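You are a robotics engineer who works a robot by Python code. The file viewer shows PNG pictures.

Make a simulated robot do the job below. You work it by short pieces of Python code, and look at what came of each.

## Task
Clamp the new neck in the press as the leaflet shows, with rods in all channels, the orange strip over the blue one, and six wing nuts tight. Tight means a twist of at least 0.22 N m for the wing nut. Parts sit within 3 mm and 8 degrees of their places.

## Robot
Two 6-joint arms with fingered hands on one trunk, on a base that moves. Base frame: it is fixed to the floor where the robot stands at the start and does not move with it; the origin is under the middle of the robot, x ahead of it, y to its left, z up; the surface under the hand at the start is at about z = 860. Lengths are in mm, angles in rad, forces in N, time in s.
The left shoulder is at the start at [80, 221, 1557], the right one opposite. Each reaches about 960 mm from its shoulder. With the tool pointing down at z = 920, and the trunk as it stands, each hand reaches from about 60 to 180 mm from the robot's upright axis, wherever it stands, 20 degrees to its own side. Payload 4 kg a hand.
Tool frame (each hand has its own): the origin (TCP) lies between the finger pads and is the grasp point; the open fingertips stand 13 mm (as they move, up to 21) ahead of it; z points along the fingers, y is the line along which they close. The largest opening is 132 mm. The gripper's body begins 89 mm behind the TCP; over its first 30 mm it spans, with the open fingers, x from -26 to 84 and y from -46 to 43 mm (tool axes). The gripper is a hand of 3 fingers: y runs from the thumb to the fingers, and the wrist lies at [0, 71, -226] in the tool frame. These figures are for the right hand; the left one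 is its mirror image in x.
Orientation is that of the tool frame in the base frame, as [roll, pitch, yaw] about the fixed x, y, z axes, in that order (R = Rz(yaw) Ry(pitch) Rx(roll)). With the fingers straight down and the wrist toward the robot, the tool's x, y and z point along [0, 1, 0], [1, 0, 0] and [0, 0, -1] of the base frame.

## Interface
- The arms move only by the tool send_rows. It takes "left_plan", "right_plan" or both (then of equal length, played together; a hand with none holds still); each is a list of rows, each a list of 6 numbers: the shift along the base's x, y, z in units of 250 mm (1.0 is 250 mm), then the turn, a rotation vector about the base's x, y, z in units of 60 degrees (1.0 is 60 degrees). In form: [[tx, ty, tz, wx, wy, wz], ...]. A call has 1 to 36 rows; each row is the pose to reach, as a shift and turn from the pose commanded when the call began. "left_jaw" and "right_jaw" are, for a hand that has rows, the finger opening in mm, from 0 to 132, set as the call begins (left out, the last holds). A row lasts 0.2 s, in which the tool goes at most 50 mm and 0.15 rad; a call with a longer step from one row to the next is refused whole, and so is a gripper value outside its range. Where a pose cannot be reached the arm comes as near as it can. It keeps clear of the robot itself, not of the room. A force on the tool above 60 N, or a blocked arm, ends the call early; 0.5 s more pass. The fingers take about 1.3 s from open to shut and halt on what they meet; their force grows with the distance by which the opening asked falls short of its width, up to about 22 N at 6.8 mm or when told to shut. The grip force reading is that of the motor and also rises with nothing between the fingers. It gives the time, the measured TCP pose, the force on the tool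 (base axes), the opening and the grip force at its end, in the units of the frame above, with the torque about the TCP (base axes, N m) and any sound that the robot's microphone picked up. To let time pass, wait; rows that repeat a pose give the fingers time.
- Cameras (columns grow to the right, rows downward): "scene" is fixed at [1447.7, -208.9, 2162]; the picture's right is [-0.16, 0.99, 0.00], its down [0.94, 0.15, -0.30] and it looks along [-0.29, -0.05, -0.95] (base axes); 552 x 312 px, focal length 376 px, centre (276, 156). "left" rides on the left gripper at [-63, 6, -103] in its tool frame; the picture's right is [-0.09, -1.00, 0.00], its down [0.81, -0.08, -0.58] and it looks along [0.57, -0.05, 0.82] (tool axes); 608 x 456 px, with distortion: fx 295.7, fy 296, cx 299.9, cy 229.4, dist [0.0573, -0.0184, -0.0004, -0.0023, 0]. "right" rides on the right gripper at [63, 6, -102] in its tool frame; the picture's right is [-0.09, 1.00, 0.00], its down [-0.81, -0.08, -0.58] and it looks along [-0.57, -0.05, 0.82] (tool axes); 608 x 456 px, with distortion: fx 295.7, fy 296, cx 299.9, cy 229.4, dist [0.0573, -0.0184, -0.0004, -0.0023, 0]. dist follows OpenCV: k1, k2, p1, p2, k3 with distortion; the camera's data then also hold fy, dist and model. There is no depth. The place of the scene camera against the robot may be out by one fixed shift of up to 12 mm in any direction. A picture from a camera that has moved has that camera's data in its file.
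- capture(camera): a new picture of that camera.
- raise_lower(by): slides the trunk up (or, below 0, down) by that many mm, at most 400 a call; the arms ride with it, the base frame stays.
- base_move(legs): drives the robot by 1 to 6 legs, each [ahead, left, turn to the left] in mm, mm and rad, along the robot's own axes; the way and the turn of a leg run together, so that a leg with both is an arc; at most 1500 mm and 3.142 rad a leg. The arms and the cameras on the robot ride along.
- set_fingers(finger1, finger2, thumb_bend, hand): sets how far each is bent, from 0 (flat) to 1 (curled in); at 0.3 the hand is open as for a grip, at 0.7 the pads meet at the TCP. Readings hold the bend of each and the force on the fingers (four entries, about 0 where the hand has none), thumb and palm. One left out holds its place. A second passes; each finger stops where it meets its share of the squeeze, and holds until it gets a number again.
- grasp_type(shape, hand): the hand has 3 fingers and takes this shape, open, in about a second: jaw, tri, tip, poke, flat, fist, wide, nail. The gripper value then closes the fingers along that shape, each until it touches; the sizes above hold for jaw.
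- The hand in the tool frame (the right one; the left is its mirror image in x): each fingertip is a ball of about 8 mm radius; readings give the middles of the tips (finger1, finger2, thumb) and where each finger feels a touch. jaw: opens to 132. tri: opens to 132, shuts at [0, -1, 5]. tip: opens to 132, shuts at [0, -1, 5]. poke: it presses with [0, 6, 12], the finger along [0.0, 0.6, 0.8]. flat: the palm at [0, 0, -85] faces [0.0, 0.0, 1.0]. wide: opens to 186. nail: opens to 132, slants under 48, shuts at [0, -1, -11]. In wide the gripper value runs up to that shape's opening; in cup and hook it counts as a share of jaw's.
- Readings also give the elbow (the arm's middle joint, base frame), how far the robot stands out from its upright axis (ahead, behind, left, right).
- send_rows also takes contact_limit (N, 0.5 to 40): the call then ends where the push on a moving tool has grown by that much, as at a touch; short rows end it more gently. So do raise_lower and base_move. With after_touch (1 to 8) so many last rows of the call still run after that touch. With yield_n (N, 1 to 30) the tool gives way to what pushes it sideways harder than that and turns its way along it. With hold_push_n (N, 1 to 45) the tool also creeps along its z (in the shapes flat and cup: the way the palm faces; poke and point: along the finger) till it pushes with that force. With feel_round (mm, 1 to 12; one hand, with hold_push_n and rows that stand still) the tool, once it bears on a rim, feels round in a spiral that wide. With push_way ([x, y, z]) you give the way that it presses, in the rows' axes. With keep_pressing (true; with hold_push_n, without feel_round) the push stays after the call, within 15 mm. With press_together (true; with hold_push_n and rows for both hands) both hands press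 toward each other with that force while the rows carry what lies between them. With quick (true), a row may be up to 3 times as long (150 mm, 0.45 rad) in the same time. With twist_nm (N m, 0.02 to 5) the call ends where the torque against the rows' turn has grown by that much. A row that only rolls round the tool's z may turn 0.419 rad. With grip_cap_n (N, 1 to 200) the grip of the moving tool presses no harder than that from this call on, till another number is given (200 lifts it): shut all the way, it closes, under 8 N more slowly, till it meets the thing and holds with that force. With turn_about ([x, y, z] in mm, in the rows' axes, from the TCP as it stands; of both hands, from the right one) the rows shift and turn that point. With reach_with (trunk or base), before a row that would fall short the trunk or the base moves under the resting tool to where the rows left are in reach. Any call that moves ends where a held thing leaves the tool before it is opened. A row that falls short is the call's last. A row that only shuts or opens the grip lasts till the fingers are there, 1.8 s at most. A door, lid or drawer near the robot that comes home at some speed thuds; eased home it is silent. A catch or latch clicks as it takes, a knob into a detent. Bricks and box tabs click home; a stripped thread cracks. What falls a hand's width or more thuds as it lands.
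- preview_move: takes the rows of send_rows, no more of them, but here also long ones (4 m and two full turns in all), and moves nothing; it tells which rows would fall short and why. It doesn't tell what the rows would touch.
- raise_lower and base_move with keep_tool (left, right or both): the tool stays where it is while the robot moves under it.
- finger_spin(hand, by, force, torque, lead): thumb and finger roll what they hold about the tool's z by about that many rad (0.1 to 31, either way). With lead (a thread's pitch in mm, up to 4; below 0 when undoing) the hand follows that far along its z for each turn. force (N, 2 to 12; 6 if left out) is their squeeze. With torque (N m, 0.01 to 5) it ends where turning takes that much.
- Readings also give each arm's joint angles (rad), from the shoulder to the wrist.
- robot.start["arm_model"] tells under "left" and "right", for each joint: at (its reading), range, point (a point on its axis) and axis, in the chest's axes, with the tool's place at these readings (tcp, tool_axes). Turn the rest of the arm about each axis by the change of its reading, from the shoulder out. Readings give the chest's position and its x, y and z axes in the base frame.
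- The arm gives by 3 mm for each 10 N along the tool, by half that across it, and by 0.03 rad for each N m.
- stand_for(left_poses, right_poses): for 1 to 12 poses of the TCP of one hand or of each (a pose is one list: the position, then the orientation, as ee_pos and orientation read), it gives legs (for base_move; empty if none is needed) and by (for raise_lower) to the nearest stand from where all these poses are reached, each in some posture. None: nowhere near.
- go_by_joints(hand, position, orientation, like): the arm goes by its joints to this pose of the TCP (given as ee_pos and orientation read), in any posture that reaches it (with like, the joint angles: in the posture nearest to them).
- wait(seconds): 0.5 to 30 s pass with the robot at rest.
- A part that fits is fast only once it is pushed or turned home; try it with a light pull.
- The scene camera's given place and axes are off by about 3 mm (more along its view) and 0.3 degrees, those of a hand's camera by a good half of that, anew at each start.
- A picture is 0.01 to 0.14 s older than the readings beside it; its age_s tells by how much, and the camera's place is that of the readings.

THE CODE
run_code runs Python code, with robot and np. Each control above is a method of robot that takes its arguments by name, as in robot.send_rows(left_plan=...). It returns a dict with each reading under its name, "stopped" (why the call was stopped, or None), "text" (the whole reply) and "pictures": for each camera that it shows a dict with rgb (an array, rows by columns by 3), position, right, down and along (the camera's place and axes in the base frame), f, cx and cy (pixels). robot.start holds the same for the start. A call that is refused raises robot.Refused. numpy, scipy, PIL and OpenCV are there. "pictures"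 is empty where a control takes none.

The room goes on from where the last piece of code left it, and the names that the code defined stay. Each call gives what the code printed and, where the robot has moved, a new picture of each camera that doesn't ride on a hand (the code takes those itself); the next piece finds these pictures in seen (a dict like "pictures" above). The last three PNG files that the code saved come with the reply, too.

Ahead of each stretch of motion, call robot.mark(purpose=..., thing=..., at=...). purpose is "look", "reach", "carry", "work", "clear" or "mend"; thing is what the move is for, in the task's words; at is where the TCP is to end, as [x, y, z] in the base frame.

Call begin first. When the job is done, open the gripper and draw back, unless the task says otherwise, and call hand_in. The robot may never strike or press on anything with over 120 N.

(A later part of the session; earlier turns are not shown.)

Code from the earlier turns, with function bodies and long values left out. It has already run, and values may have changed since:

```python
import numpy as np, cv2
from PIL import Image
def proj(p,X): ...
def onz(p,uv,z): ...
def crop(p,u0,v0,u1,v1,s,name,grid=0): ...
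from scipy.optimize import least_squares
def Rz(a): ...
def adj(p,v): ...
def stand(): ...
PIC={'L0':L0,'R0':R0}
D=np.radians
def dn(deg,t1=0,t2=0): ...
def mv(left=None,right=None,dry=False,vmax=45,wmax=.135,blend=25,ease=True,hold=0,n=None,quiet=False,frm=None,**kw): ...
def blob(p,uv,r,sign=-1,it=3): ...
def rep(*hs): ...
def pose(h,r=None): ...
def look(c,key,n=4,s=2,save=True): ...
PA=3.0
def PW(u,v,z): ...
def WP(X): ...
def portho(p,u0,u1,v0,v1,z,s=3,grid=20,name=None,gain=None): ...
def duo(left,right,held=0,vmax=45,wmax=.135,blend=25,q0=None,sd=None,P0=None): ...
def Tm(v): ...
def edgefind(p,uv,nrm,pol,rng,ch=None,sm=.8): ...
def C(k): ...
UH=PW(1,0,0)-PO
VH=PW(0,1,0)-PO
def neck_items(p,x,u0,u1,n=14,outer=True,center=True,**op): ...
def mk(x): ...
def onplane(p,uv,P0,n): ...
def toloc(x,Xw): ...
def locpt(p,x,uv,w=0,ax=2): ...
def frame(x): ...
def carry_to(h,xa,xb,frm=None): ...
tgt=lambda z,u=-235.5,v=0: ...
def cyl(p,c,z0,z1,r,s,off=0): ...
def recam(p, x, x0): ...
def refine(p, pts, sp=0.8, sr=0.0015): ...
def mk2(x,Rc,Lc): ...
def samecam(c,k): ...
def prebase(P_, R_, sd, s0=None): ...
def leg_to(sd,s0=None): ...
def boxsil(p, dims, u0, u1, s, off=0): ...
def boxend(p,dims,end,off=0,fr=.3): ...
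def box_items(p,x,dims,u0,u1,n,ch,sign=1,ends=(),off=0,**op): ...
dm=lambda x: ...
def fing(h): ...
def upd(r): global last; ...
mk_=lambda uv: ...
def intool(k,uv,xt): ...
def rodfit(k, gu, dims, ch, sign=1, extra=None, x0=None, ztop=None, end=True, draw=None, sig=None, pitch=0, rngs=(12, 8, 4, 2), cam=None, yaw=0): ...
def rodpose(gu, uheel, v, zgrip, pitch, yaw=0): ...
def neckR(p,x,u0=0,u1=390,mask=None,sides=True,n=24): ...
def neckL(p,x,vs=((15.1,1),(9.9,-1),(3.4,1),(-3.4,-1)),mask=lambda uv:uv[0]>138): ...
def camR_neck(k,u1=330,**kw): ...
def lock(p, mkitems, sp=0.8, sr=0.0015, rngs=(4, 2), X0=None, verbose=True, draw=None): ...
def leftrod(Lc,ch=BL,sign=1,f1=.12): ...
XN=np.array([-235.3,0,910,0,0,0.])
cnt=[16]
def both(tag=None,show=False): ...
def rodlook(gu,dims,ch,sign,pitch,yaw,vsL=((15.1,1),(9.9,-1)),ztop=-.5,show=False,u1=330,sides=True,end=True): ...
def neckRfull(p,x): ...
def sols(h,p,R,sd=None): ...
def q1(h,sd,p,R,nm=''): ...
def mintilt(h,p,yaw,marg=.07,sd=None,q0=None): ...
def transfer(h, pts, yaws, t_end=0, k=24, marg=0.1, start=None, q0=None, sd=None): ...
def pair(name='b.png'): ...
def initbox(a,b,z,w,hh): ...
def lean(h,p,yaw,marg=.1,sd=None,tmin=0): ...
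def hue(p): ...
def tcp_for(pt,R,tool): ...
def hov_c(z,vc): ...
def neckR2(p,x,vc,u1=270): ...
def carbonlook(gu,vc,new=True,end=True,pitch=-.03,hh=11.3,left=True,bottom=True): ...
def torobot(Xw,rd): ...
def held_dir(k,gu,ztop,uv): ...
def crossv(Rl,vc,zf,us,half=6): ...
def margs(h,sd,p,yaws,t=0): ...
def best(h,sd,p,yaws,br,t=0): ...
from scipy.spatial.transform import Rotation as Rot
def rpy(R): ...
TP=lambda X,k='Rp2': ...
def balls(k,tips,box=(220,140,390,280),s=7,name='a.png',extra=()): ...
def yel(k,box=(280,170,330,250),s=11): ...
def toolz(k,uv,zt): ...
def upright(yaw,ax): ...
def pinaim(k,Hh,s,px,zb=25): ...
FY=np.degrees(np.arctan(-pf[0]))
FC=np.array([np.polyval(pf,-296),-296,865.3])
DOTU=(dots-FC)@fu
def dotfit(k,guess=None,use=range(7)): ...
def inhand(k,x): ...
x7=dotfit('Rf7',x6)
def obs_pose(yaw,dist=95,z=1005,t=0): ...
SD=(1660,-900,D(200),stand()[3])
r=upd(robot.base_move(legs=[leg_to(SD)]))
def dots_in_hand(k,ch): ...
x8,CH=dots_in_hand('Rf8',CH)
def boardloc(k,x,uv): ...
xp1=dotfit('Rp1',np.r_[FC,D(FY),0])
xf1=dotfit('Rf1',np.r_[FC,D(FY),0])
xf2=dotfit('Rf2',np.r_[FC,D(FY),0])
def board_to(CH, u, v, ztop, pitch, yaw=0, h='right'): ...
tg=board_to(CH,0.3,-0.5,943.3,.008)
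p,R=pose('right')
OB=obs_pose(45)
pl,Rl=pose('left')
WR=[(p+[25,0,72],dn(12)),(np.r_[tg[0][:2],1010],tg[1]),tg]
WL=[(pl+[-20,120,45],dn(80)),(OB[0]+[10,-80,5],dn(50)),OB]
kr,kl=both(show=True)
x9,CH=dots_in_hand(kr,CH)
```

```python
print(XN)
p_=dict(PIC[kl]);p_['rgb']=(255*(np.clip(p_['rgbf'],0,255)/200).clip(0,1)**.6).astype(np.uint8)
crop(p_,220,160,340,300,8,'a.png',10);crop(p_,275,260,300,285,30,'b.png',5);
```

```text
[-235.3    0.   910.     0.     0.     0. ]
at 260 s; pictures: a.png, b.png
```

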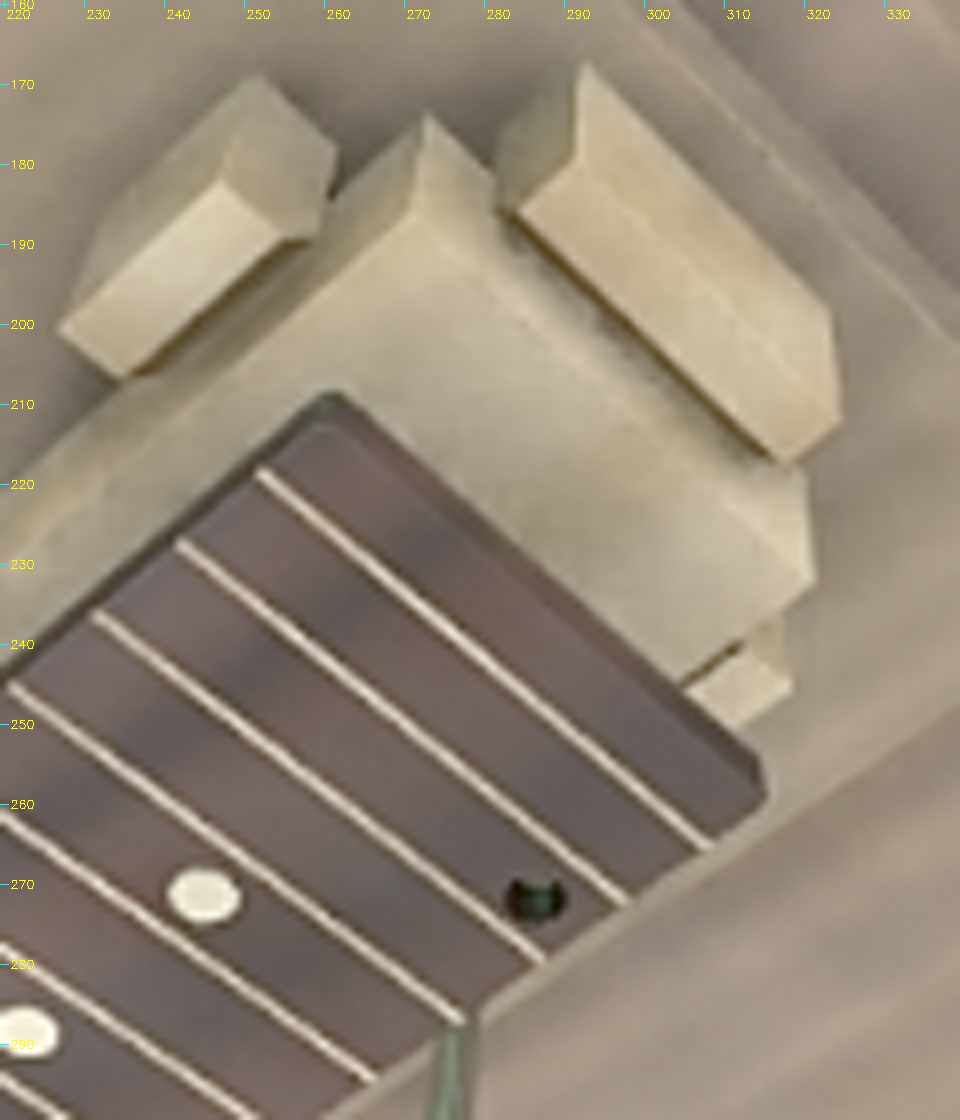

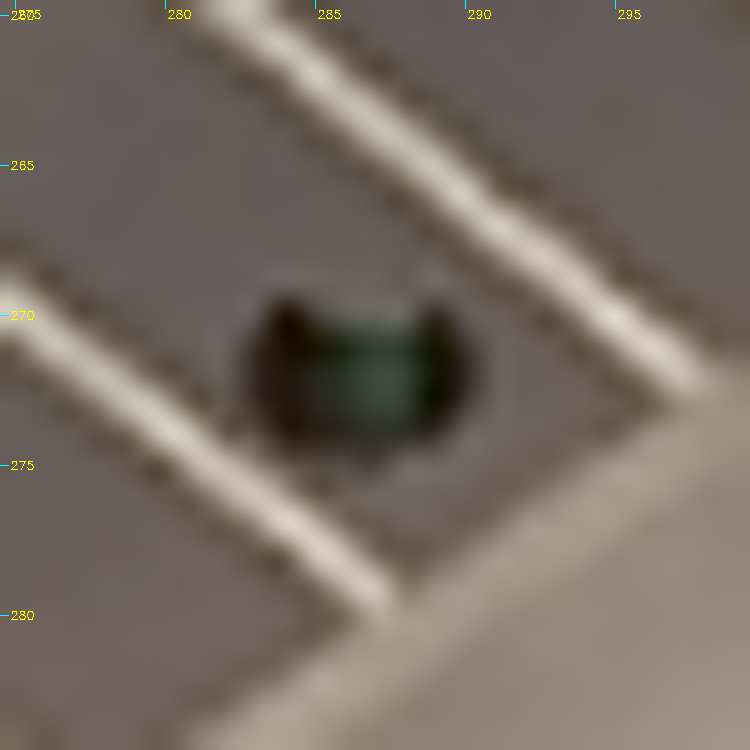

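```python
FE={}
for u in(-160,0,160):
    for v in(-52,52): FE['st%d%s'%(u,'n' if v>0 else 'f')]=(u,v,974.5)
A=C('L37');FE['scn']=tuple(WP(onz(A,(249,125.5),879)));FE['scf']=tuple(WP(onz(A,(353,231),879)))
for n_,uv in(('gn1',(247.2,182)),('gn2',(227,200.7)),('gn3',(234.8,206.8)),('he1',(291.5,179)),('he2',(284,185.7)),('he3',(317,217.3)),('he4',(324.7,212)),('gf1',(318.5,245.7))): FE[n_]=tuple(WP(onz(A,uv,904.5)))
FE['nkn']=(-235.3,29,910);FE['nkf']=(-235.3,-29,910);FE['hL']=(-205,-22.5,910);FE['hH']=(169.5,22.5,910)
for k_,v_ in FE.items():print(k_,np.round(v_,1))
def sheet(keys,names=None,half=11,s=7,name='a.png',cams=None,per=8):
    tiles=[]
    for k in keys:
        A=cams[k] if cams else C(k);f=PIC[k]['rgbf']
        for n_,X_ in FE.items():
            if names and n_ not in names:continue
            uv=proj(A,PW(*X_))
            if not(np.isfinite(uv).all() and 4<uv[0]<603 and 4<uv[1]<451):continue
            if (k,n_) in SKIP:continue
            u0,v0=int(round(uv[0]))-half,int(round(uv[1]))-half
            w=np.pad(f,((half,half),(half,half),(0,0)),mode='edge')[v0+half:v0+3*half+1,u0+half:u0+3*half+1]
            w=((w-w.min())/(w.max()-w.min()+1e-6))**.8*255
            t=cv2.resize(w.astype(np.uint8),None,fx=s,fy=s,interpolation=cv2.INTER_CUBIC)
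            c=(int((uv[0]-u0+.5)*s),int((uv[1]-v0+.5)*s));cv2.circle(t,c,2,(255,0,0),-1)
            cv2.putText(t,k+' '+n_,(2,11),0,.4,(255,255,0),1);cv2.putText(t,'%.1f %.1f'%tuple(uv),(2,t.shape[0]-4),0,.4,(0,255,255),1);tiles.append(t)
    while len(tiles)%per:tiles.append(np.zeros_like(tiles[0]))
    Image.fromarray(np.vstack([np.hstack(tiles[i:i+per]) for i in range(0,len(tiles),per)])).save(name)
SKIP=set()
sheet(['L37','R37','Rp15'],name='a.png');sheet(['Rp7','R36','L36'],name='b.png')
```

```text
st-160f [-160.   -52.   974.5]
st-160n [-160.    52.   974.5]
st0f [  0.  -52.  974.5]
st0n [  0.   52.  974.5]
st160f [160.  -52.  974.5]
st160n [160.   52.  974.5]
scn [-246.4   66.   879. ]
scf [-245.7  -65.4  879. ]
gn1 [-222.3   41.9  904.5]
gn2 [-198.7   41.8  904.5]
gn3 [-198.9   34.2  904.5]
he1 [-248.5   21.2  904.5]
he2 [-240.5   21.1  904.5]
he3 [-240.4  -17.4  904.5]
he4 [-248.3  -17.8  904.5]
gf1 [-222.2  -40.6  904.5]
nkn [-235.3   29.   910. ]
nkf [-235.3  -29.   910. ]
hL [-205.   -22.5  910. ]
hH [169.5  22.5 910. ]
at 260 s; pictures: a.png, b.png
```

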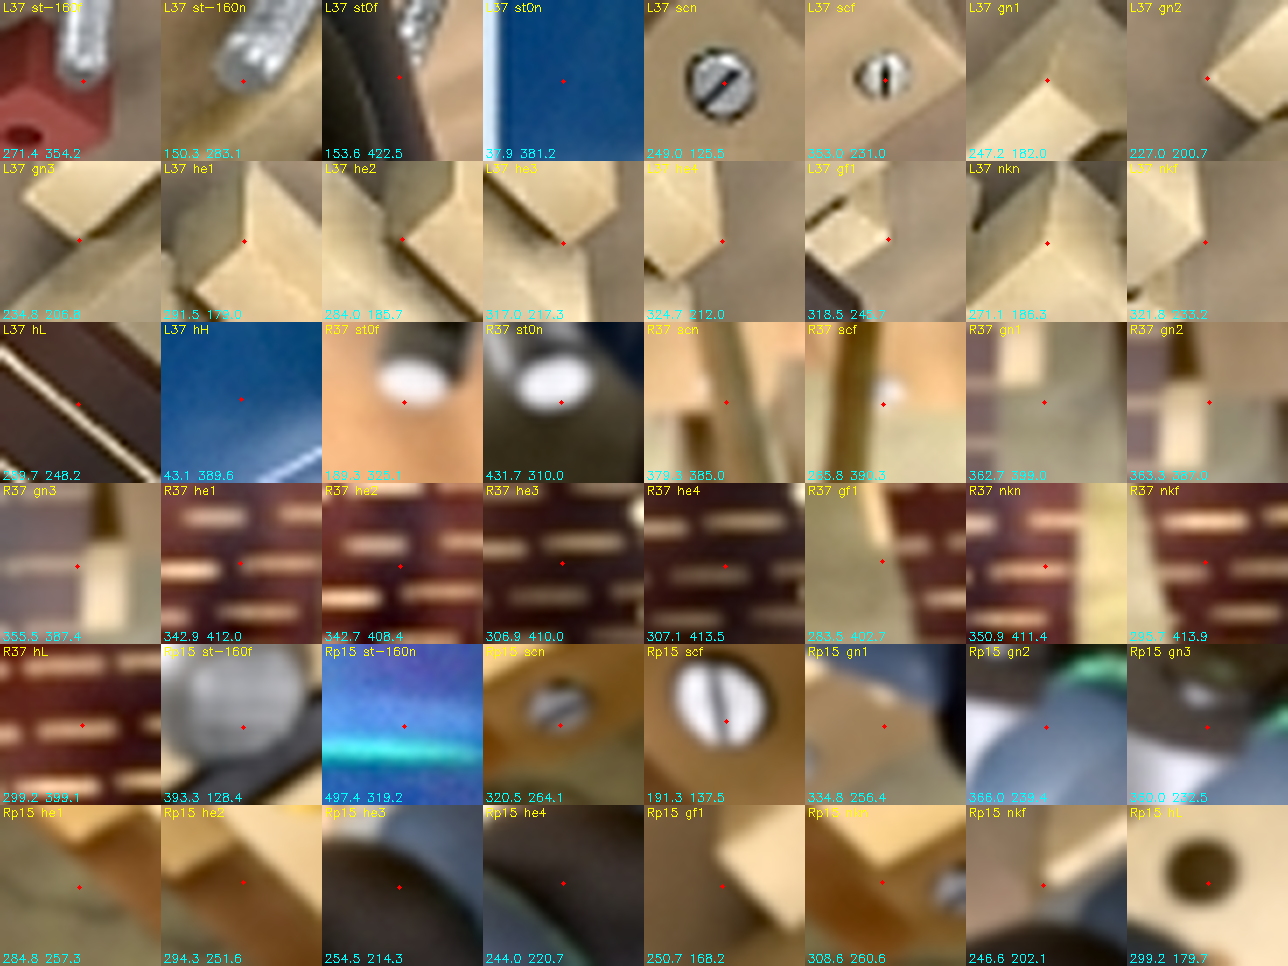

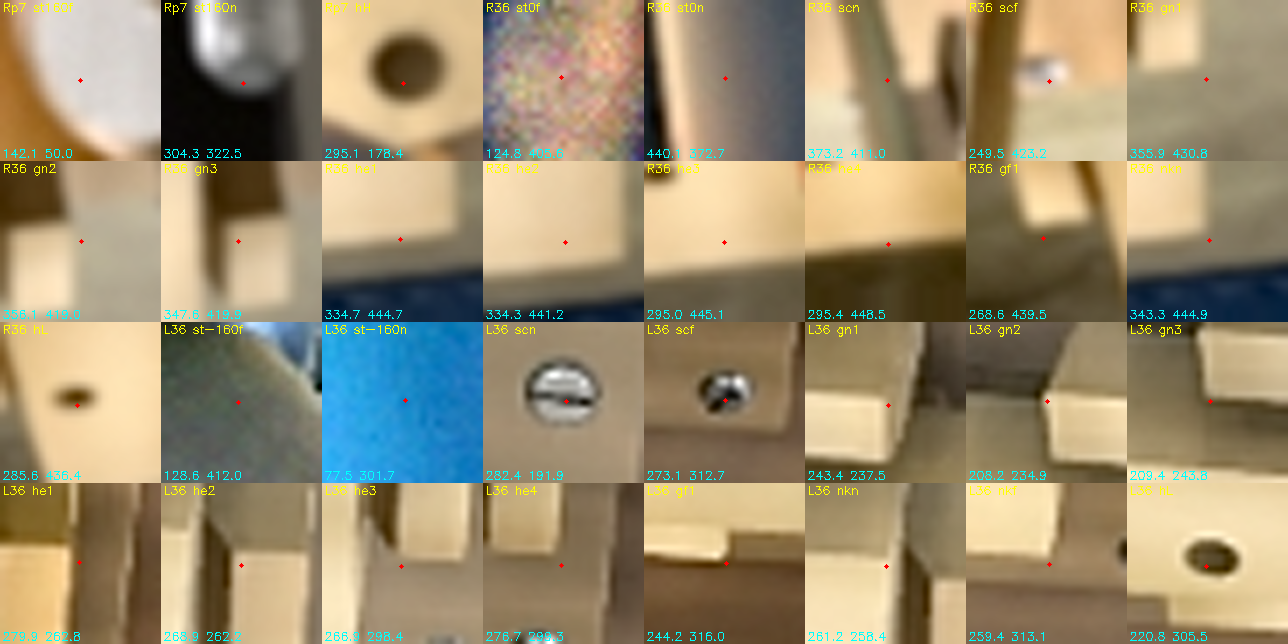

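```python
a=portho(C('R36'),-260,130,-190,110,878,3,20);b=portho(C('R37'),-260,130,-190,110,878,3,20)
Image.fromarray(a).save('a.png');Image.fromarray(b).save('b.png')
```

```text
at 260 s; pictures: a.png, b.png
```

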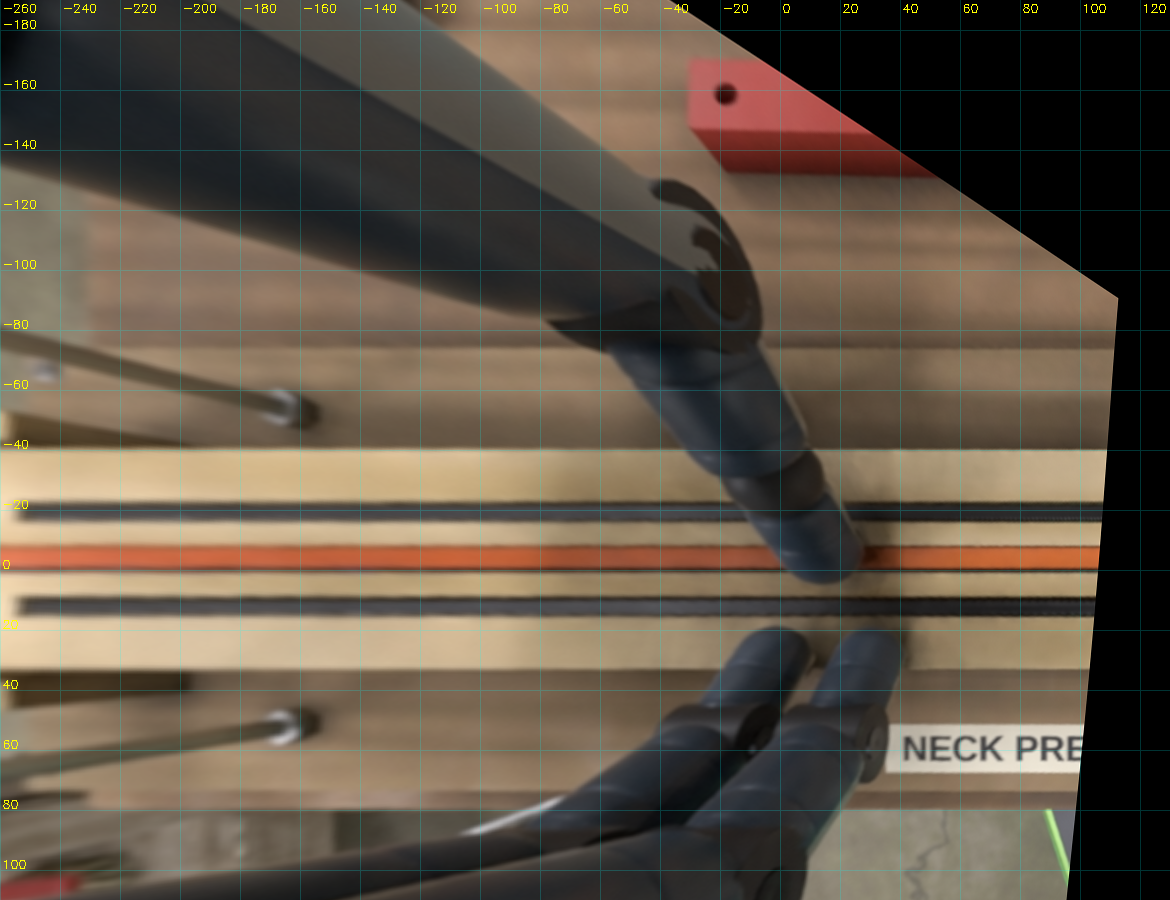

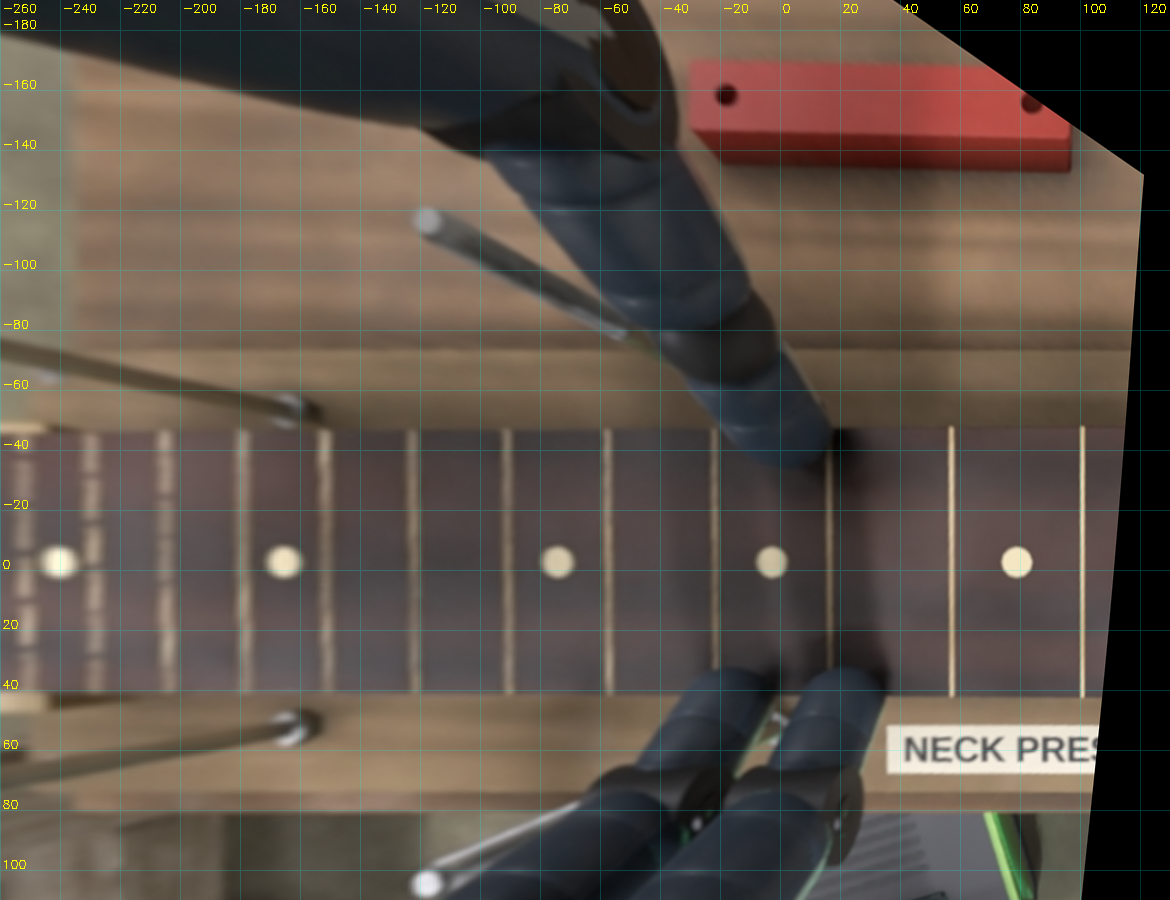

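```python
FE['bh']=(-17.5,-160.5,875);FE['lb1']=(35.3,51.5,878.2);FE['lb2']=(35.3,67.7,878.2)
for k_ in FE:
    if k_.startswith('st'):FE[k_]=FE[k_][:2]+(974,)
FS={k_:np.array([1.5,1.5,.6]) for k_ in FE}
for k_ in FE:
    if k_.startswith('st'):FS[k_]=np.array([.6,.6,.8])
FS['nkn']=FS['nkf']=np.array([.15,.15,.1]);FS['hL']=FS['hH']=np.array([1,.3,.05]);FS['bh']=np.array([3,3,.6])
PO_={'L37':{'st-160f':(271.4,353.3),'st-160n':(149.6,282.4),'scn':(248.6,125.5),'scf':(352.7,230.5),'gn1':(247.2,182),'gn2':(227,200.7),'gn3':(234.8,206.8),'nkn':(271.1,186.0),'nkf':(321.3,232.3),'gf1':(318.5,245.7),'he3':(317,217.3),'he2':(284,185.7),'he4':(324.7,212),'bh':tuple(blob(PIC['L37'],(263,362.5),3))},
'R37':{'st0f':(190.6,322.4),'st0n':(430.8,307.4),'gn1':(362.3,396.7),'gn2':(362.7,384.0),'gf1':(282.1,400.4),'bh':tuple(blob(PIC['R37'],(93.5,241.5),5))},
'Rp15':{'st-160f':(393.7,123.4),'scn':(320.5,261.4),'scf':(190.4,135.1),'nkn':(308.6,258.6),'hL':(298.09,178.06)},
'Rp7':{'st160f':(146.5,47.5),'st160n':(304.7,319),'hH':(295.68,176.15)},
'R36':{'scf':(248.6,421.8),'gn1':(354.9,428.9),'gn2':(355.0,417.0),'gn3':(345.7,417.8),'gf1':(265.9,437.9),'nkn':(342.4,443.3),'hL':tuple(blob(PIC['R36'],(285,435.3),3)),'bh':tuple(blob(PIC['R36'],proj(C('R36'),PW(*FE['bh'])),6,-1,5))},
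'L36':{'scn':(281.8,190.8),'scf':(273.1,311.4),'gn1':(243.3,236.6),'gn2':(207.2,233.9),'gn3':(208.4,242.9),'he2':(267.6,260.2),'he3':(266.6,297.4),'he4':(276.2,297.6),'gf1':(244.3,315.4),'nkn':(261.8,257.1),'nkf':(260.1,312.0),'hL':tuple(blob(PIC['L36'],(221.6,304.4),3.8))}}
LN={'nn':(29,910,.1,.05),'nf':(-29,910,.1,.05),'c1':(15.1,910,.2,.05),'c2':(9.9,910,.2,.05),'c3':(-9.9,910,.2,.05),'c4':(-15.1,910,.2,.05),'l1':(51.5,878.2,1.5,.3),'l2':(67.7,878.2,1.5,.3),'pf':(-73.6,878,1.5,.3),'pn':(73.8,878,1.5,.3)}
BR={'nn':-1,'nf':1,'c1':1,'c2':-1,'c3':1,'c4':-1,'l1':1,'l2':-1,'pf':1,'pn':-1}
def lineobs(k,name,u0,u1,n=8,rng=3.5,A=None,pol=None):
    A=A or C(k);v,z=LN[name][:2];o=[]
    for u in np.linspace(u0,u1,n):
        uv=proj(A,[PW(u,v,z),PW(u+1,v,z),PW(u,v+BR[name],z)])
        if not(np.isfinite(uv).all() and 4<uv[0,0]<603 and 4<uv[0,1]<451):continue
        tg=uv[1]-uv[0];tg/=np.linalg.norm(tg);nr=np.array([tg[1],-tg[0]]);nr*=np.sign(nr@(uv[2]-uv[0]))
        t,g_=edgefind(A,uv[0],nr,1 if pol is None else pol,rng)
        if g_>2 and abs(t)<rng-.1:o.append((name,u,uv[0]+t*nr,nr))
    return o
LO={}
LO['R36']=sum([lineobs('R36',n_,a,b) for n_ in('nn','nf','c1','c2','c3','c4') for a,b in((-175,-70),(60,100))],[])+sum([lineobs('R36',n_,42,95) for n_ in('l1','l2')],[])+lineobs('R36','pf',20,100)+lineobs('R36','pf',-230,-120)
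LO['R37']=sum([lineobs('R37',n_,42,95) for n_ in('l1','l2')],[])+lineobs('R37','pf',20,100)+lineobs('R37','pf',-230,-90)
LO['Rp7']=sum([lineobs('Rp7',n_,100,155,rng=5) for n_ in('nn','nf','c1','c2','c3','c4')],[])+lineobs('Rp7','nf',170,230,rng=5)
LO['Rp15']=sum([lineobs('Rp15',n_,-140,-60,rng=5) for n_ in('nf','c1','c2','c3','c4')],[])
LO['L36']=sum([lineobs('L36',n_,-175,-145,4) for n_ in('c1','c2','c3','c4')],[])+lineobs('L36','nf',-180,-145,4)
BOARD={}
def dotobs(k,x,idx):
    A=C(k);Xs=Tm(x)([(u,0,0) for u in DOTU]);o=[]
    for i in idx:
        r_=3*296/np.linalg.norm(Xs[i]-A['position'])*1.15;o.append(((DOTU[i],0,0),blob(PIC[k],proj(A,Xs[i]),max(r_,3.3),1,6)))
    return o
def bigba(keys,bobs,x0,sp=.9,sr=.002,verbose=True):
    fn=[n_ for n_ in FE if any(n_ in PO_.get(k,{}) for k in keys)];ln=list(LN);cams={k:C(k) for k in keys};nk=len(keys)
    sig=np.r_[np.tile([sp]*3+[sr]*3,nk),np.concatenate([FS[n_] for n_ in fn]),np.concatenate([LN[n_][2:] for n_ in ln]),[5,5,5,.02,.05,.05]]
    def un(z):
        d=z*sig;c={k:adj(cams[k],d[6*i:6*i+6]) for i,k in enumerate(keys)};o=6*nk
        F={n_:np.array(FE[n_])+d[o+3*i:o+3*i+3] for i,n_ in enumerate(fn)};o+=3*len(fn)
        Ln={n_:np.array(LN[n_][:2])+d[o+2*i:o+2*i+2] for i,n_ in enumerate(ln)};return c,F,Ln,x0+d[-6:]
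    def rs(z,det=False):
        c,F,Ln,xb=un(z);o={}
        for k in keys:
            if PO_.get(k): o[k,'p']=((proj(c[k],np.array([PW(*F[n_]) for n_ in PO_[k]]))-np.array(list(PO_[k].values())))/.45).ravel()
            if LO.get(k):
                Xs=np.array([PW(u,*Ln[n_]) for n_,u,_,_ in LO[k]]);o[k,'l']=((proj(c[k],Xs)-np.array([a[2] for a in LO[k]]))*np.array([a[3] for a in LO[k]])).sum(1)/.7
            if k in bobs:o[k,'b']=((proj(c[k],Tm(xb)([a for a,_ in bobs[k]]))-np.array([b for _,b in bobs[k]]))/.2).ravel()
        return o if det else np.r_[np.concatenate(list(o.values())),z]
    s=least_squares(rs,np.zeros(len(sig)),loss='soft_l1',f_scale=1.5);c,F,Ln,xb=un(s.x)
    if verbose:
        print({k:round(float(np.sqrt(np.mean(v**2))),2) for k,v in rs(s.x,True).items()})
        for i,k in enumerate(keys):print(' ',k,(s.x*sig)[6*i:6*i+3].round(2),((s.x*sig)[6*i+3:6*i+6]*1e3).round(1))
    return c,F,Ln,xb,np.linalg.inv(s.jac.T@s.jac)*np.outer(sig,sig)
xb0=np.r_[WP(x9[:3]),0,x9[4],D(PA)-x9[3]]
BH=(169.4,22.5,0);BL=(-204.8,-22.4,0)
bobs={'R37':dotobs('R37',xb0,range(7))+[(BL,blob(PIC['R37'],(299.5,429.5),2.6))],'L37':dotobs('L37',xb0,(3,4,5,6))+[(BL,np.array((286.5,271.9)))]}
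c_,F_,Ln_,xb,cov=bigba(['R37','L37','R36','L36','Rp7','Rp15'],bobs,xb0)
print('board',xb.round(4),np.sqrt(np.diag(cov))[-6:].round(4))
print('heel hole',WP(Tm(xb)(BL)).round(2),'pin',F_['hL'].round(2));print('head hole',WP(Tm(xb)(BH)).round(2),'pin',F_['hH'].round(2))
print({k:v.round(1).tolist() for k,v in F_.items() if k[:2]=='st'});print({k:v.round(1).tolist() for k,v in Ln_.items()})
```

```text
{('R37', 'p'): 0.31, ('R37', 'l'): 0.21, ('R37', 'b'): 0.38, ('L37', 'p'): 0.5, ('L37', 'b'): 0.89, ('R36', 'p'): 0.51, ('R36', 'l'): 0.21, ('L36', 'p'): 0.49, ('L36', 'l'): 0.26, ('Rp7', 'p'): 0.09, ('Rp7', 'l'): 0.32, ('Rp15', 'p'): 0.32, ('Rp15', 'l'): 0.19}
  R37 [-0.11 -0.02  1.25] [-1.3 -0.8  0.2]
  L37 [-0.01  0.09  0.59] [-0.1  0.7  0.3]
  R36 [ 0.22 -0.13  0.99] [-0.1 -1.1  0.6]
  L36 [-0.22  0.05  0.67] [-1.   1.4 -0.9]
  Rp7 [ 0.28 -0.34  1.03] [-0.3 -0.8  0.5]
  Rp15 [ 0.4  -0.41  0.7 ] [ 0.4 -2.3 -0. ]
board [  1.7376   0.204  942.5465   0.0003   0.0186   0.0006] [0.2402 0.1558 0.2787 0.0073 0.0016 0.0009]
heel hole [-203.01  -22.33  938.73] pin [-205.49  -22.48  910.  ]
head hole [171.09  22.81 945.7 ] pin [169.66  22.43 910.  ]
{'st-160f': [-159.8, -52.0, 974.4], 'st-160n': [-159.7, 52.3, 974.6], 'st0f': [-0.2, -51.9, 974.4], 'st0n': [-0.2, 52.1, 974.5], 'st160f': [160.1, -51.7, 974.0], 'st160n': [160.0, 52.1, 974.2]}
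{'nn': [28.9, 910.0], 'nf': [-28.9, 910.0], 'c1': [15.1, 910.0], 'c2': [9.8, 910.0], 'c3': [-9.8, 910.0], 'c4': [-15.2, 910.0], 'l1': [51.9, 878.2], 'l2': [68.1, 878.2], 'pf': [-73.9, 878.0], 'pn': [73.8, 878.0]}
at 260 s; pictures: none, as the robot has not moved
```

```python
for n_ in F_: FE[n_]=tuple(F_[n_]);FS[n_]=np.array([.15,.15,.15])
for n_ in Ln_: LN[n_]=tuple(Ln_[n_])+(.1,.1)
REF={'R':('R37',c_['R37']),'L':('L37',c_['L37'])}
def track(k,ref,names,h=7):
    # find the features of the reference picture again by patch matching
    k0,c0=ref;o={};A=C(k);A0=C(k0);g0=PIC[k0]['rgbf'].mean(2).astype(np.float32);g=PIC[k]['rgbf'].mean(2).astype(np.float32)
    for n_ in names:
        X_=PW(*FE[n_]);u0=np.array(PO_[k0][n_]);u1=u0+proj(A,X_)-proj(A0,X_)
        if not(np.isfinite(u1).all() and 8<u1[0]<600 and 8<u1[1]<448):continue
        up=lambda im,c,r:cv2.resize(cv2.getRectSubPix(im,(2*r+1,2*r+1),tuple(map(float,c))),None,fx=8,fy=8,interpolation=cv2.INTER_CUBIC)
        m=cv2.matchTemplate(up(g,u1,h+4),up(g0,u0,h),cv2.TM_CCOEFF_NORMED);_,mx,_,l=cv2.minMaxLoc(m)
        if mx>.85:o[n_]=tuple(u1+(np.array(l)-32)/8)
    return o
def boardlook(xg,new=True,heel=True):
    kr,kl=both() if new else('R%d'%cnt[0],'L%d'%cnt[0])
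    PO_[kr]=track(kr,REF['R'],['st0f','st0n','gn1','gf1','bh'],5);PO_[kl]=track(kl,REF['L'],['st-160f','st-160n','scn','scf','gn1','gn2','nkn','nkf','he2','he3','he4','bh'],5)
    LO[kr]=sum([lineobs(kr,n_,42,95) for n_ in('l1','l2')],[])+lineobs(kr,'pf',20,100)+lineobs(kr,'pf',-230,-90)
    b={kr:dotobs(kr,xg,range(7)),kl:dotobs(kl,xg,(4,5,6))}
    c,F,Ln,xb,cov=bigba([kr,kl],b,xg,verbose=False);print('  feats',len(PO_[kr]),len(PO_[kl]),'board',xb.round(4))
    hl=WP(Tm(xb)(BL));hh=WP(Tm(xb)((170.3,22.5,0)));print('  heel off',(hl-FE['hL']).round(2),'head off',(hh-FE['hH']).round(2));return xb,c
p,R=pose('right')
mv(right=[(p-2.3*UH-.25*VH,R)],n=2)
xb,cc=boardlook(xb+[-2.3,-.25,-1,0,0,0]);x9,CH=dots_in_hand('R%d'%cnt[0],CH)
```

```text
plan right n 2 minmarg 0.35 maxdq 0.01 elbowz 1150 err 0.0 q end [ 0.75 -0.32  2.09  0.31 -1.15  2.65] elbow [1585. -748. 1150.]
  >> ["right joints allow a turn about the tool's z of: [0.175, -1.396]"]
t 261.1 stopped None | stand [1661.1   -896.8     -2.791 1518.7  ]
  right [1198.1 -619.4  956. ] rd- [-0.4 -0.3 -0.2] yaw 3.12 z [0.003 0.   ] F [-0.4, 0.2, -0.8] T [-0.01, 0.0, -0.01] w 41.3 g 21.6 q [ 0.75 -0.31  2.09  0.31 -1.15  2.65]
  feats 5 12 board [ -0.3254   0.1474 942.2422   0.0003   0.0182  -0.0001]
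  heel off [ 0.4   0.25 28.51] head off [ 0.29  0.2  35.34]
  dots 7 rms 0.10 [1200.1 -659.9  941.7] yaw 2.99 pitch 0.0194
  in hand: centre [-40.58  -0.23  14.24] axis [ 0.9998  0.0024 -0.0192] at x=0 [ 0.   -0.13 13.46]
at 261 s; pictures: scene
```

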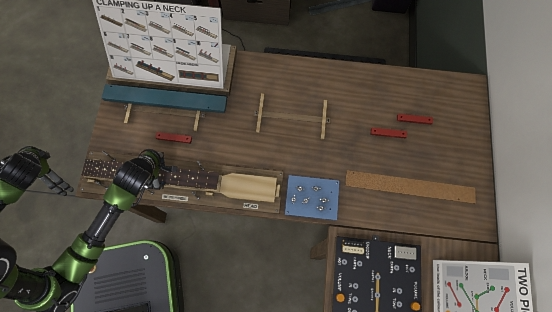

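```python
p,R=pose('right')
mv(right=[(p-.2*UH-.15*VH+[0,0,-3.5],R)],n=3)
xb,cc=boardlook(xb+[-.2,-.15,-3.5,0,0,0]);x9,CH=dots_in_hand('R%d'%cnt[0],CH);fing('right')
def lz(box=(255,225,325,295),s=12,name='a.png'):
    p_=dict(PIC['L%d'%cnt[0]]);p_['rgb']=(255*(np.clip(p_['rgbf'],0,255)/200).clip(0,1)**.6).astype(np.uint8);crop(p_,*box,s,name,10)
lz()
```

```text
plan right n 3 minmarg 0.35 maxdq 0.00 elbowz 1150 err 0.0 q end [ 0.74 -0.32  2.08  0.31 -1.14  2.65] elbow [1584. -748. 1150.]
  >> ["right joints allow a turn about the tool's z of: [0.175, -1.396]"]
t 262.1 stopped None | stand [1661.1   -896.8     -2.791 1518.7  ]
  right [1198.3 -618.8  952.3] rd- [-0.   0.3 -0.2] yaw 3.10 z [ 0.003 -0.003] F [0.7, 0.1, -1.3] T [-0.1, -0.04, -0.01] w 41.3 g 22.1 q [ 0.75 -0.31  2.08  0.32 -1.14  2.65]
  feats 5 12 board [ -0.6869   0.0815 939.7115   0.0003   0.0058   0.0002]
  heel off [ 0.01  0.12 28.52] head off [-0.06  0.19 30.7 ]
  dots 7 rms 0.10 [1200.3 -659.3  938.6] yaw 2.96 pitch 0.0061
  in hand: centre [-40.58  -0.23  13.88] axis [ 1.      0.0024 -0.0097] at x=0 [ 0.   -0.13 13.49]
  tips [[11.8, 29.0, 5.8], [-12.0, 28.7, 5.1], [-0.5, -27.2, 2.8]] ff [8.6, 9.0, 0.0, 0.0, 17.5, 0.0] touch [[12.0, 29.1, 14.2], [-11.2, 28.7, 13.8], [0.0, -28.8, 13.0]]
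at 262 s; pictures: scene, a.png
```

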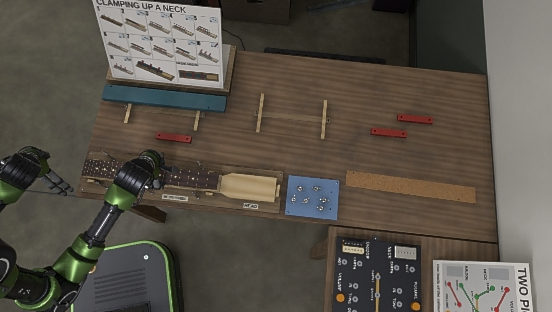

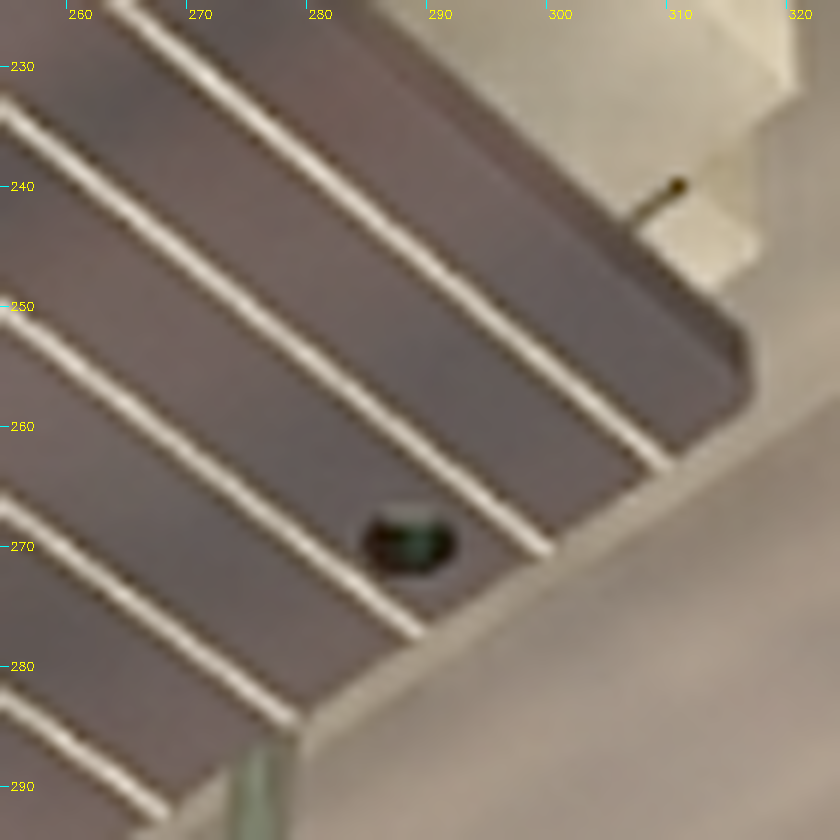

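```python
for k,base,top in(('Rp18',(298.7,199.3),(301.2,232.4)),('Rp11',(298.8,198.6),(300.7,231))):
    A=C(k);h0=onz(A,base,909.1);print(k,'base',WP(h0).round(1))
    for z in(931,932,933,934): print('   ',z,(WP(onz(A,top,z))-WP(h0)).round(2))
ims=[]
for k in('Rp18','Rp11'):
    p_=dict(PIC[k]);p_['rgb']=(255*(np.clip(p_['rgbf'],0,255)/220).clip(0,1)**.7).astype(np.uint8);ims.append(crop(p_,280,185,320,245,14,None,5))
Image.fromarray(np.hstack(ims)).save('a.png')
p_=dict(PIC['R%d'%cnt[0]]);p_['rgb']=(255*(np.clip(p_['rgbf'],0,255)/200).clip(0,1)**.6).astype(np.uint8);crop(p_,270,400,370,456,10,'b.png',10);
```

```text
Rp18 base [-205.2  -22.7  909.1]
    931 [-1.21  1.21 21.9 ]
    932 [-0.77  0.49 22.9 ]
    933 [-0.32 -0.23 23.9 ]
    934 [ 0.12 -0.95 24.9 ]
Rp11 base [169.1  22.  909.1]
    931 [-0.86  0.71 21.9 ]
    932 [-0.65 -0.14 22.9 ]
    933 [-0.45 -0.99 23.9 ]
    934 [-0.24 -1.84 24.9 ]
at 262 s; pictures: a.png, b.png
```

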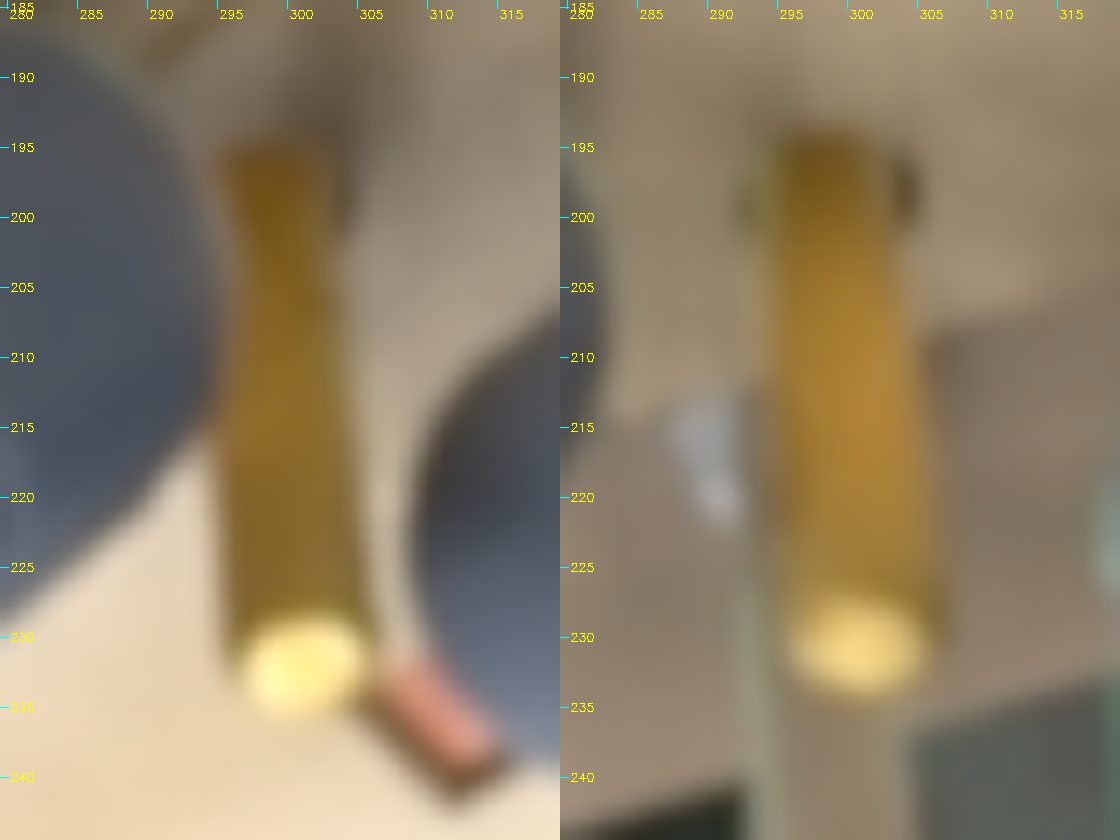

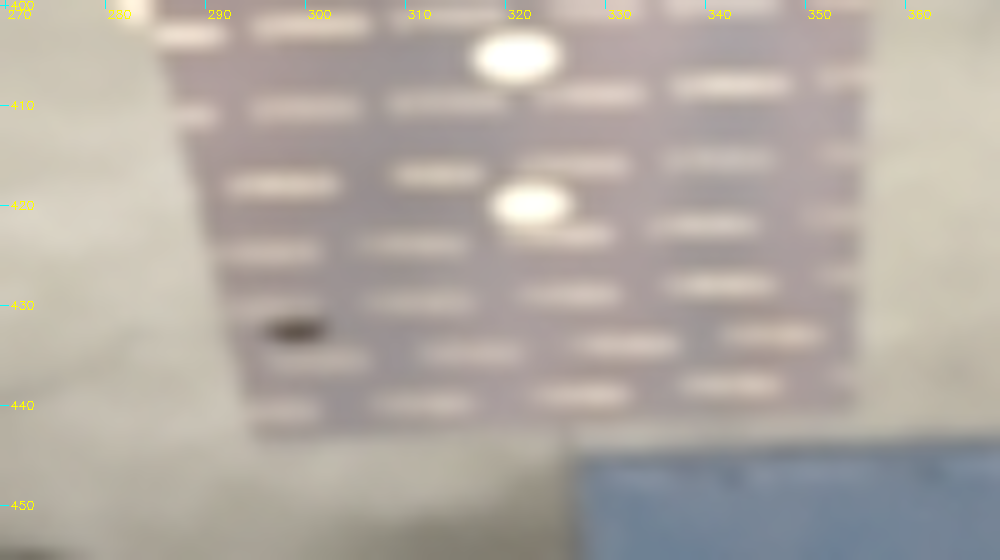

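```python
p,R=pose('right')
robot.mark(purpose='mend',thing='fretboard',at=list(p+[0,0,5]))
mv(right=[(p+[0,0,4.5],R),(p-.6*UH+[0,0,5.2],R)],n=3,blend=.3)
xb,cc=boardlook(xb+[-.6,0,4.5,0,.009,0]);x9,CH=dots_in_hand('R%d'%cnt[0],CH);lz()
```

```text
plan right n 3 minmarg 0.35 maxdq 0.01 elbowz 1150 err 0.0 q end [ 0.75 -0.32  2.09  0.31 -1.15  2.65] elbow [1584. -748. 1150.]
  >> ["right joints allow a turn about the tool's z of: [0.175, -1.396]"]
t 263.3 stopped None | stand [1661.1   -896.8     -2.791 1518.6  ]
  right [1198.9 -618.7  956.8] rd- [0.1 0.5 0.5] yaw 3.10 z [0.004 0.001] F [-0.4, 0.2, -1.3] T [0.05, 0.01, 0.02] w 41.3 g 21.7 q [ 0.75 -0.31  2.09  0.31 -1.15  2.65]
  feats 5 12 board [ -0.5334   0.3726 943.3299   0.0003   0.0212   0.0001]
  heel off [ 0.21  0.43 28.99] head off [ 0.06  0.46 36.94]
  dots 7 rms 0.07 [1200.9 -659.3  942.4] yaw 2.97 pitch 0.0216
  in hand: centre [-40.59  -0.23  14.35] axis [ 0.9998  0.0023 -0.0211] at x=0 [ 0.   -0.14 13.49]
at 263 s; pictures: scene, a.png
```

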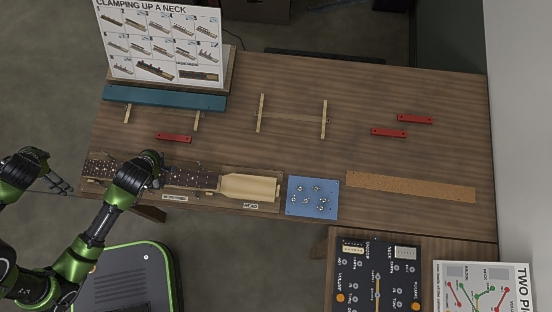

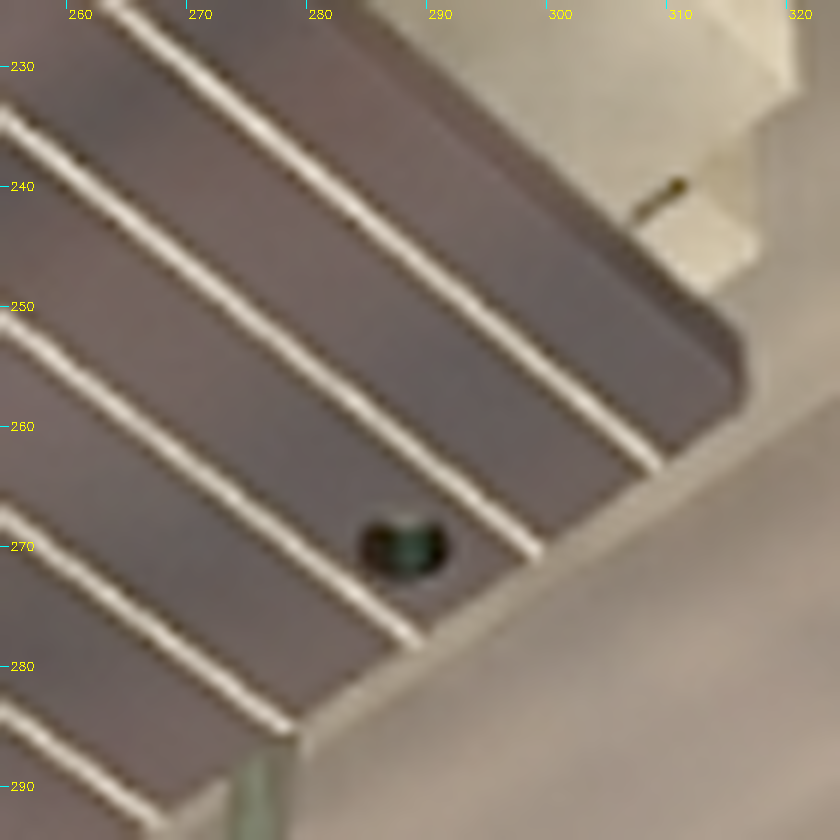

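```python
p,R=pose('right')
mv(right=[(p+[0,0,1.2],R),(p-.9*UH-.45*VH+[0,0,1.2],R)],n=2,blend=.3)
xb,cc=boardlook(xb+[-.9,-.45,1.2,0,0,0])
```

```text
plan right n 2 minmarg 0.34 maxdq 0.00 elbowz 1150 err 0.0 q end [ 0.74 -0.32  2.1   0.31 -1.15  2.66] elbow [1584. -748. 1150.]
  >> ["right joints allow a turn about the tool's z of: [0.175, -1.396]"]
t 264.0 stopped None | stand [1661.    -896.8     -2.791 1518.7  ]
  right [1197.9 -620.2  958.6] rd- [ 0.6  0.6 -0.1] yaw 3.12 z [0.003 0.   ] F [0.5, -0.7, -0.6] T [0.08, 0.02, 0.0] w 41.3 g 22.1 q [ 0.74 -0.31  2.1   0.31 -1.15  2.66]
  feats 4 12 board [ -1.6557  -0.0576 944.749    0.0003   0.0221  -0.0004]
  heel off [-0.92  0.1  30.21] head off [-1.05 -0.05 38.53]
at 264 s; pictures: scene
```

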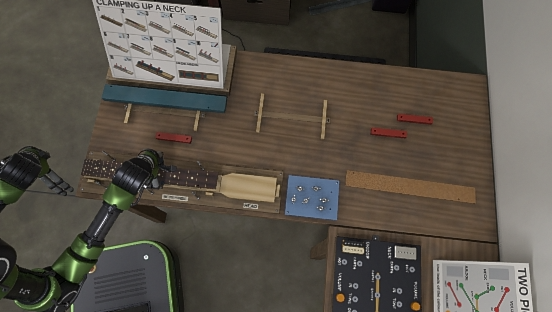

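```python
p,R=pose('right')
robot.mark(purpose='carry',thing='fretboard',at=list(PW(40,0,928.5)))
mv(right=[(p+.15*UH+[0,0,-5],R)],n=4)
xb,cc=boardlook(xb+[0,0,-5,0,0,0]);x9,CH=dots_in_hand('R%d'%cnt[0],CH);lz()
```

```text
plan right n 4 minmarg 0.34 maxdq 0.00 elbowz 1150 err 0.0 q end [ 0.74 -0.32  2.08  0.31 -1.14  2.65] elbow [1585. -748. 1150.]
  >> ["right joints allow a turn about the tool's z of: [0.175, -1.396]"]
t 265.2 stopped None | stand [1661.1   -896.8     -2.791 1518.7  ]
  right [1198.4 -621.   954.3] rd- [ 1.  -0.3 -0.8] yaw 3.08 z [ 0.003 -0.001] F [1.0, 0.9, -0.5] T [-0.04, 0.03, 0.01] w 41.3 g 22.4 q [ 0.74 -0.31  2.08  0.31 -1.14  2.66]
  feats 5 12 board [ -2.5625  -0.1258 940.9595   0.0003   0.0124   0.0004]
  heel off [-1.85 -0.13 28.42] head off [-1.95  0.01 33.08]
  dots 7 rms 0.10 [1200.4 -661.5  940.3] yaw 2.95 pitch 0.0129
  in hand: centre [-40.58  -0.23  14.02] axis [ 0.9999  0.0024 -0.014 ] at x=0 [ 0.   -0.13 13.45]
at 265 s; pictures: scene, a.png
```

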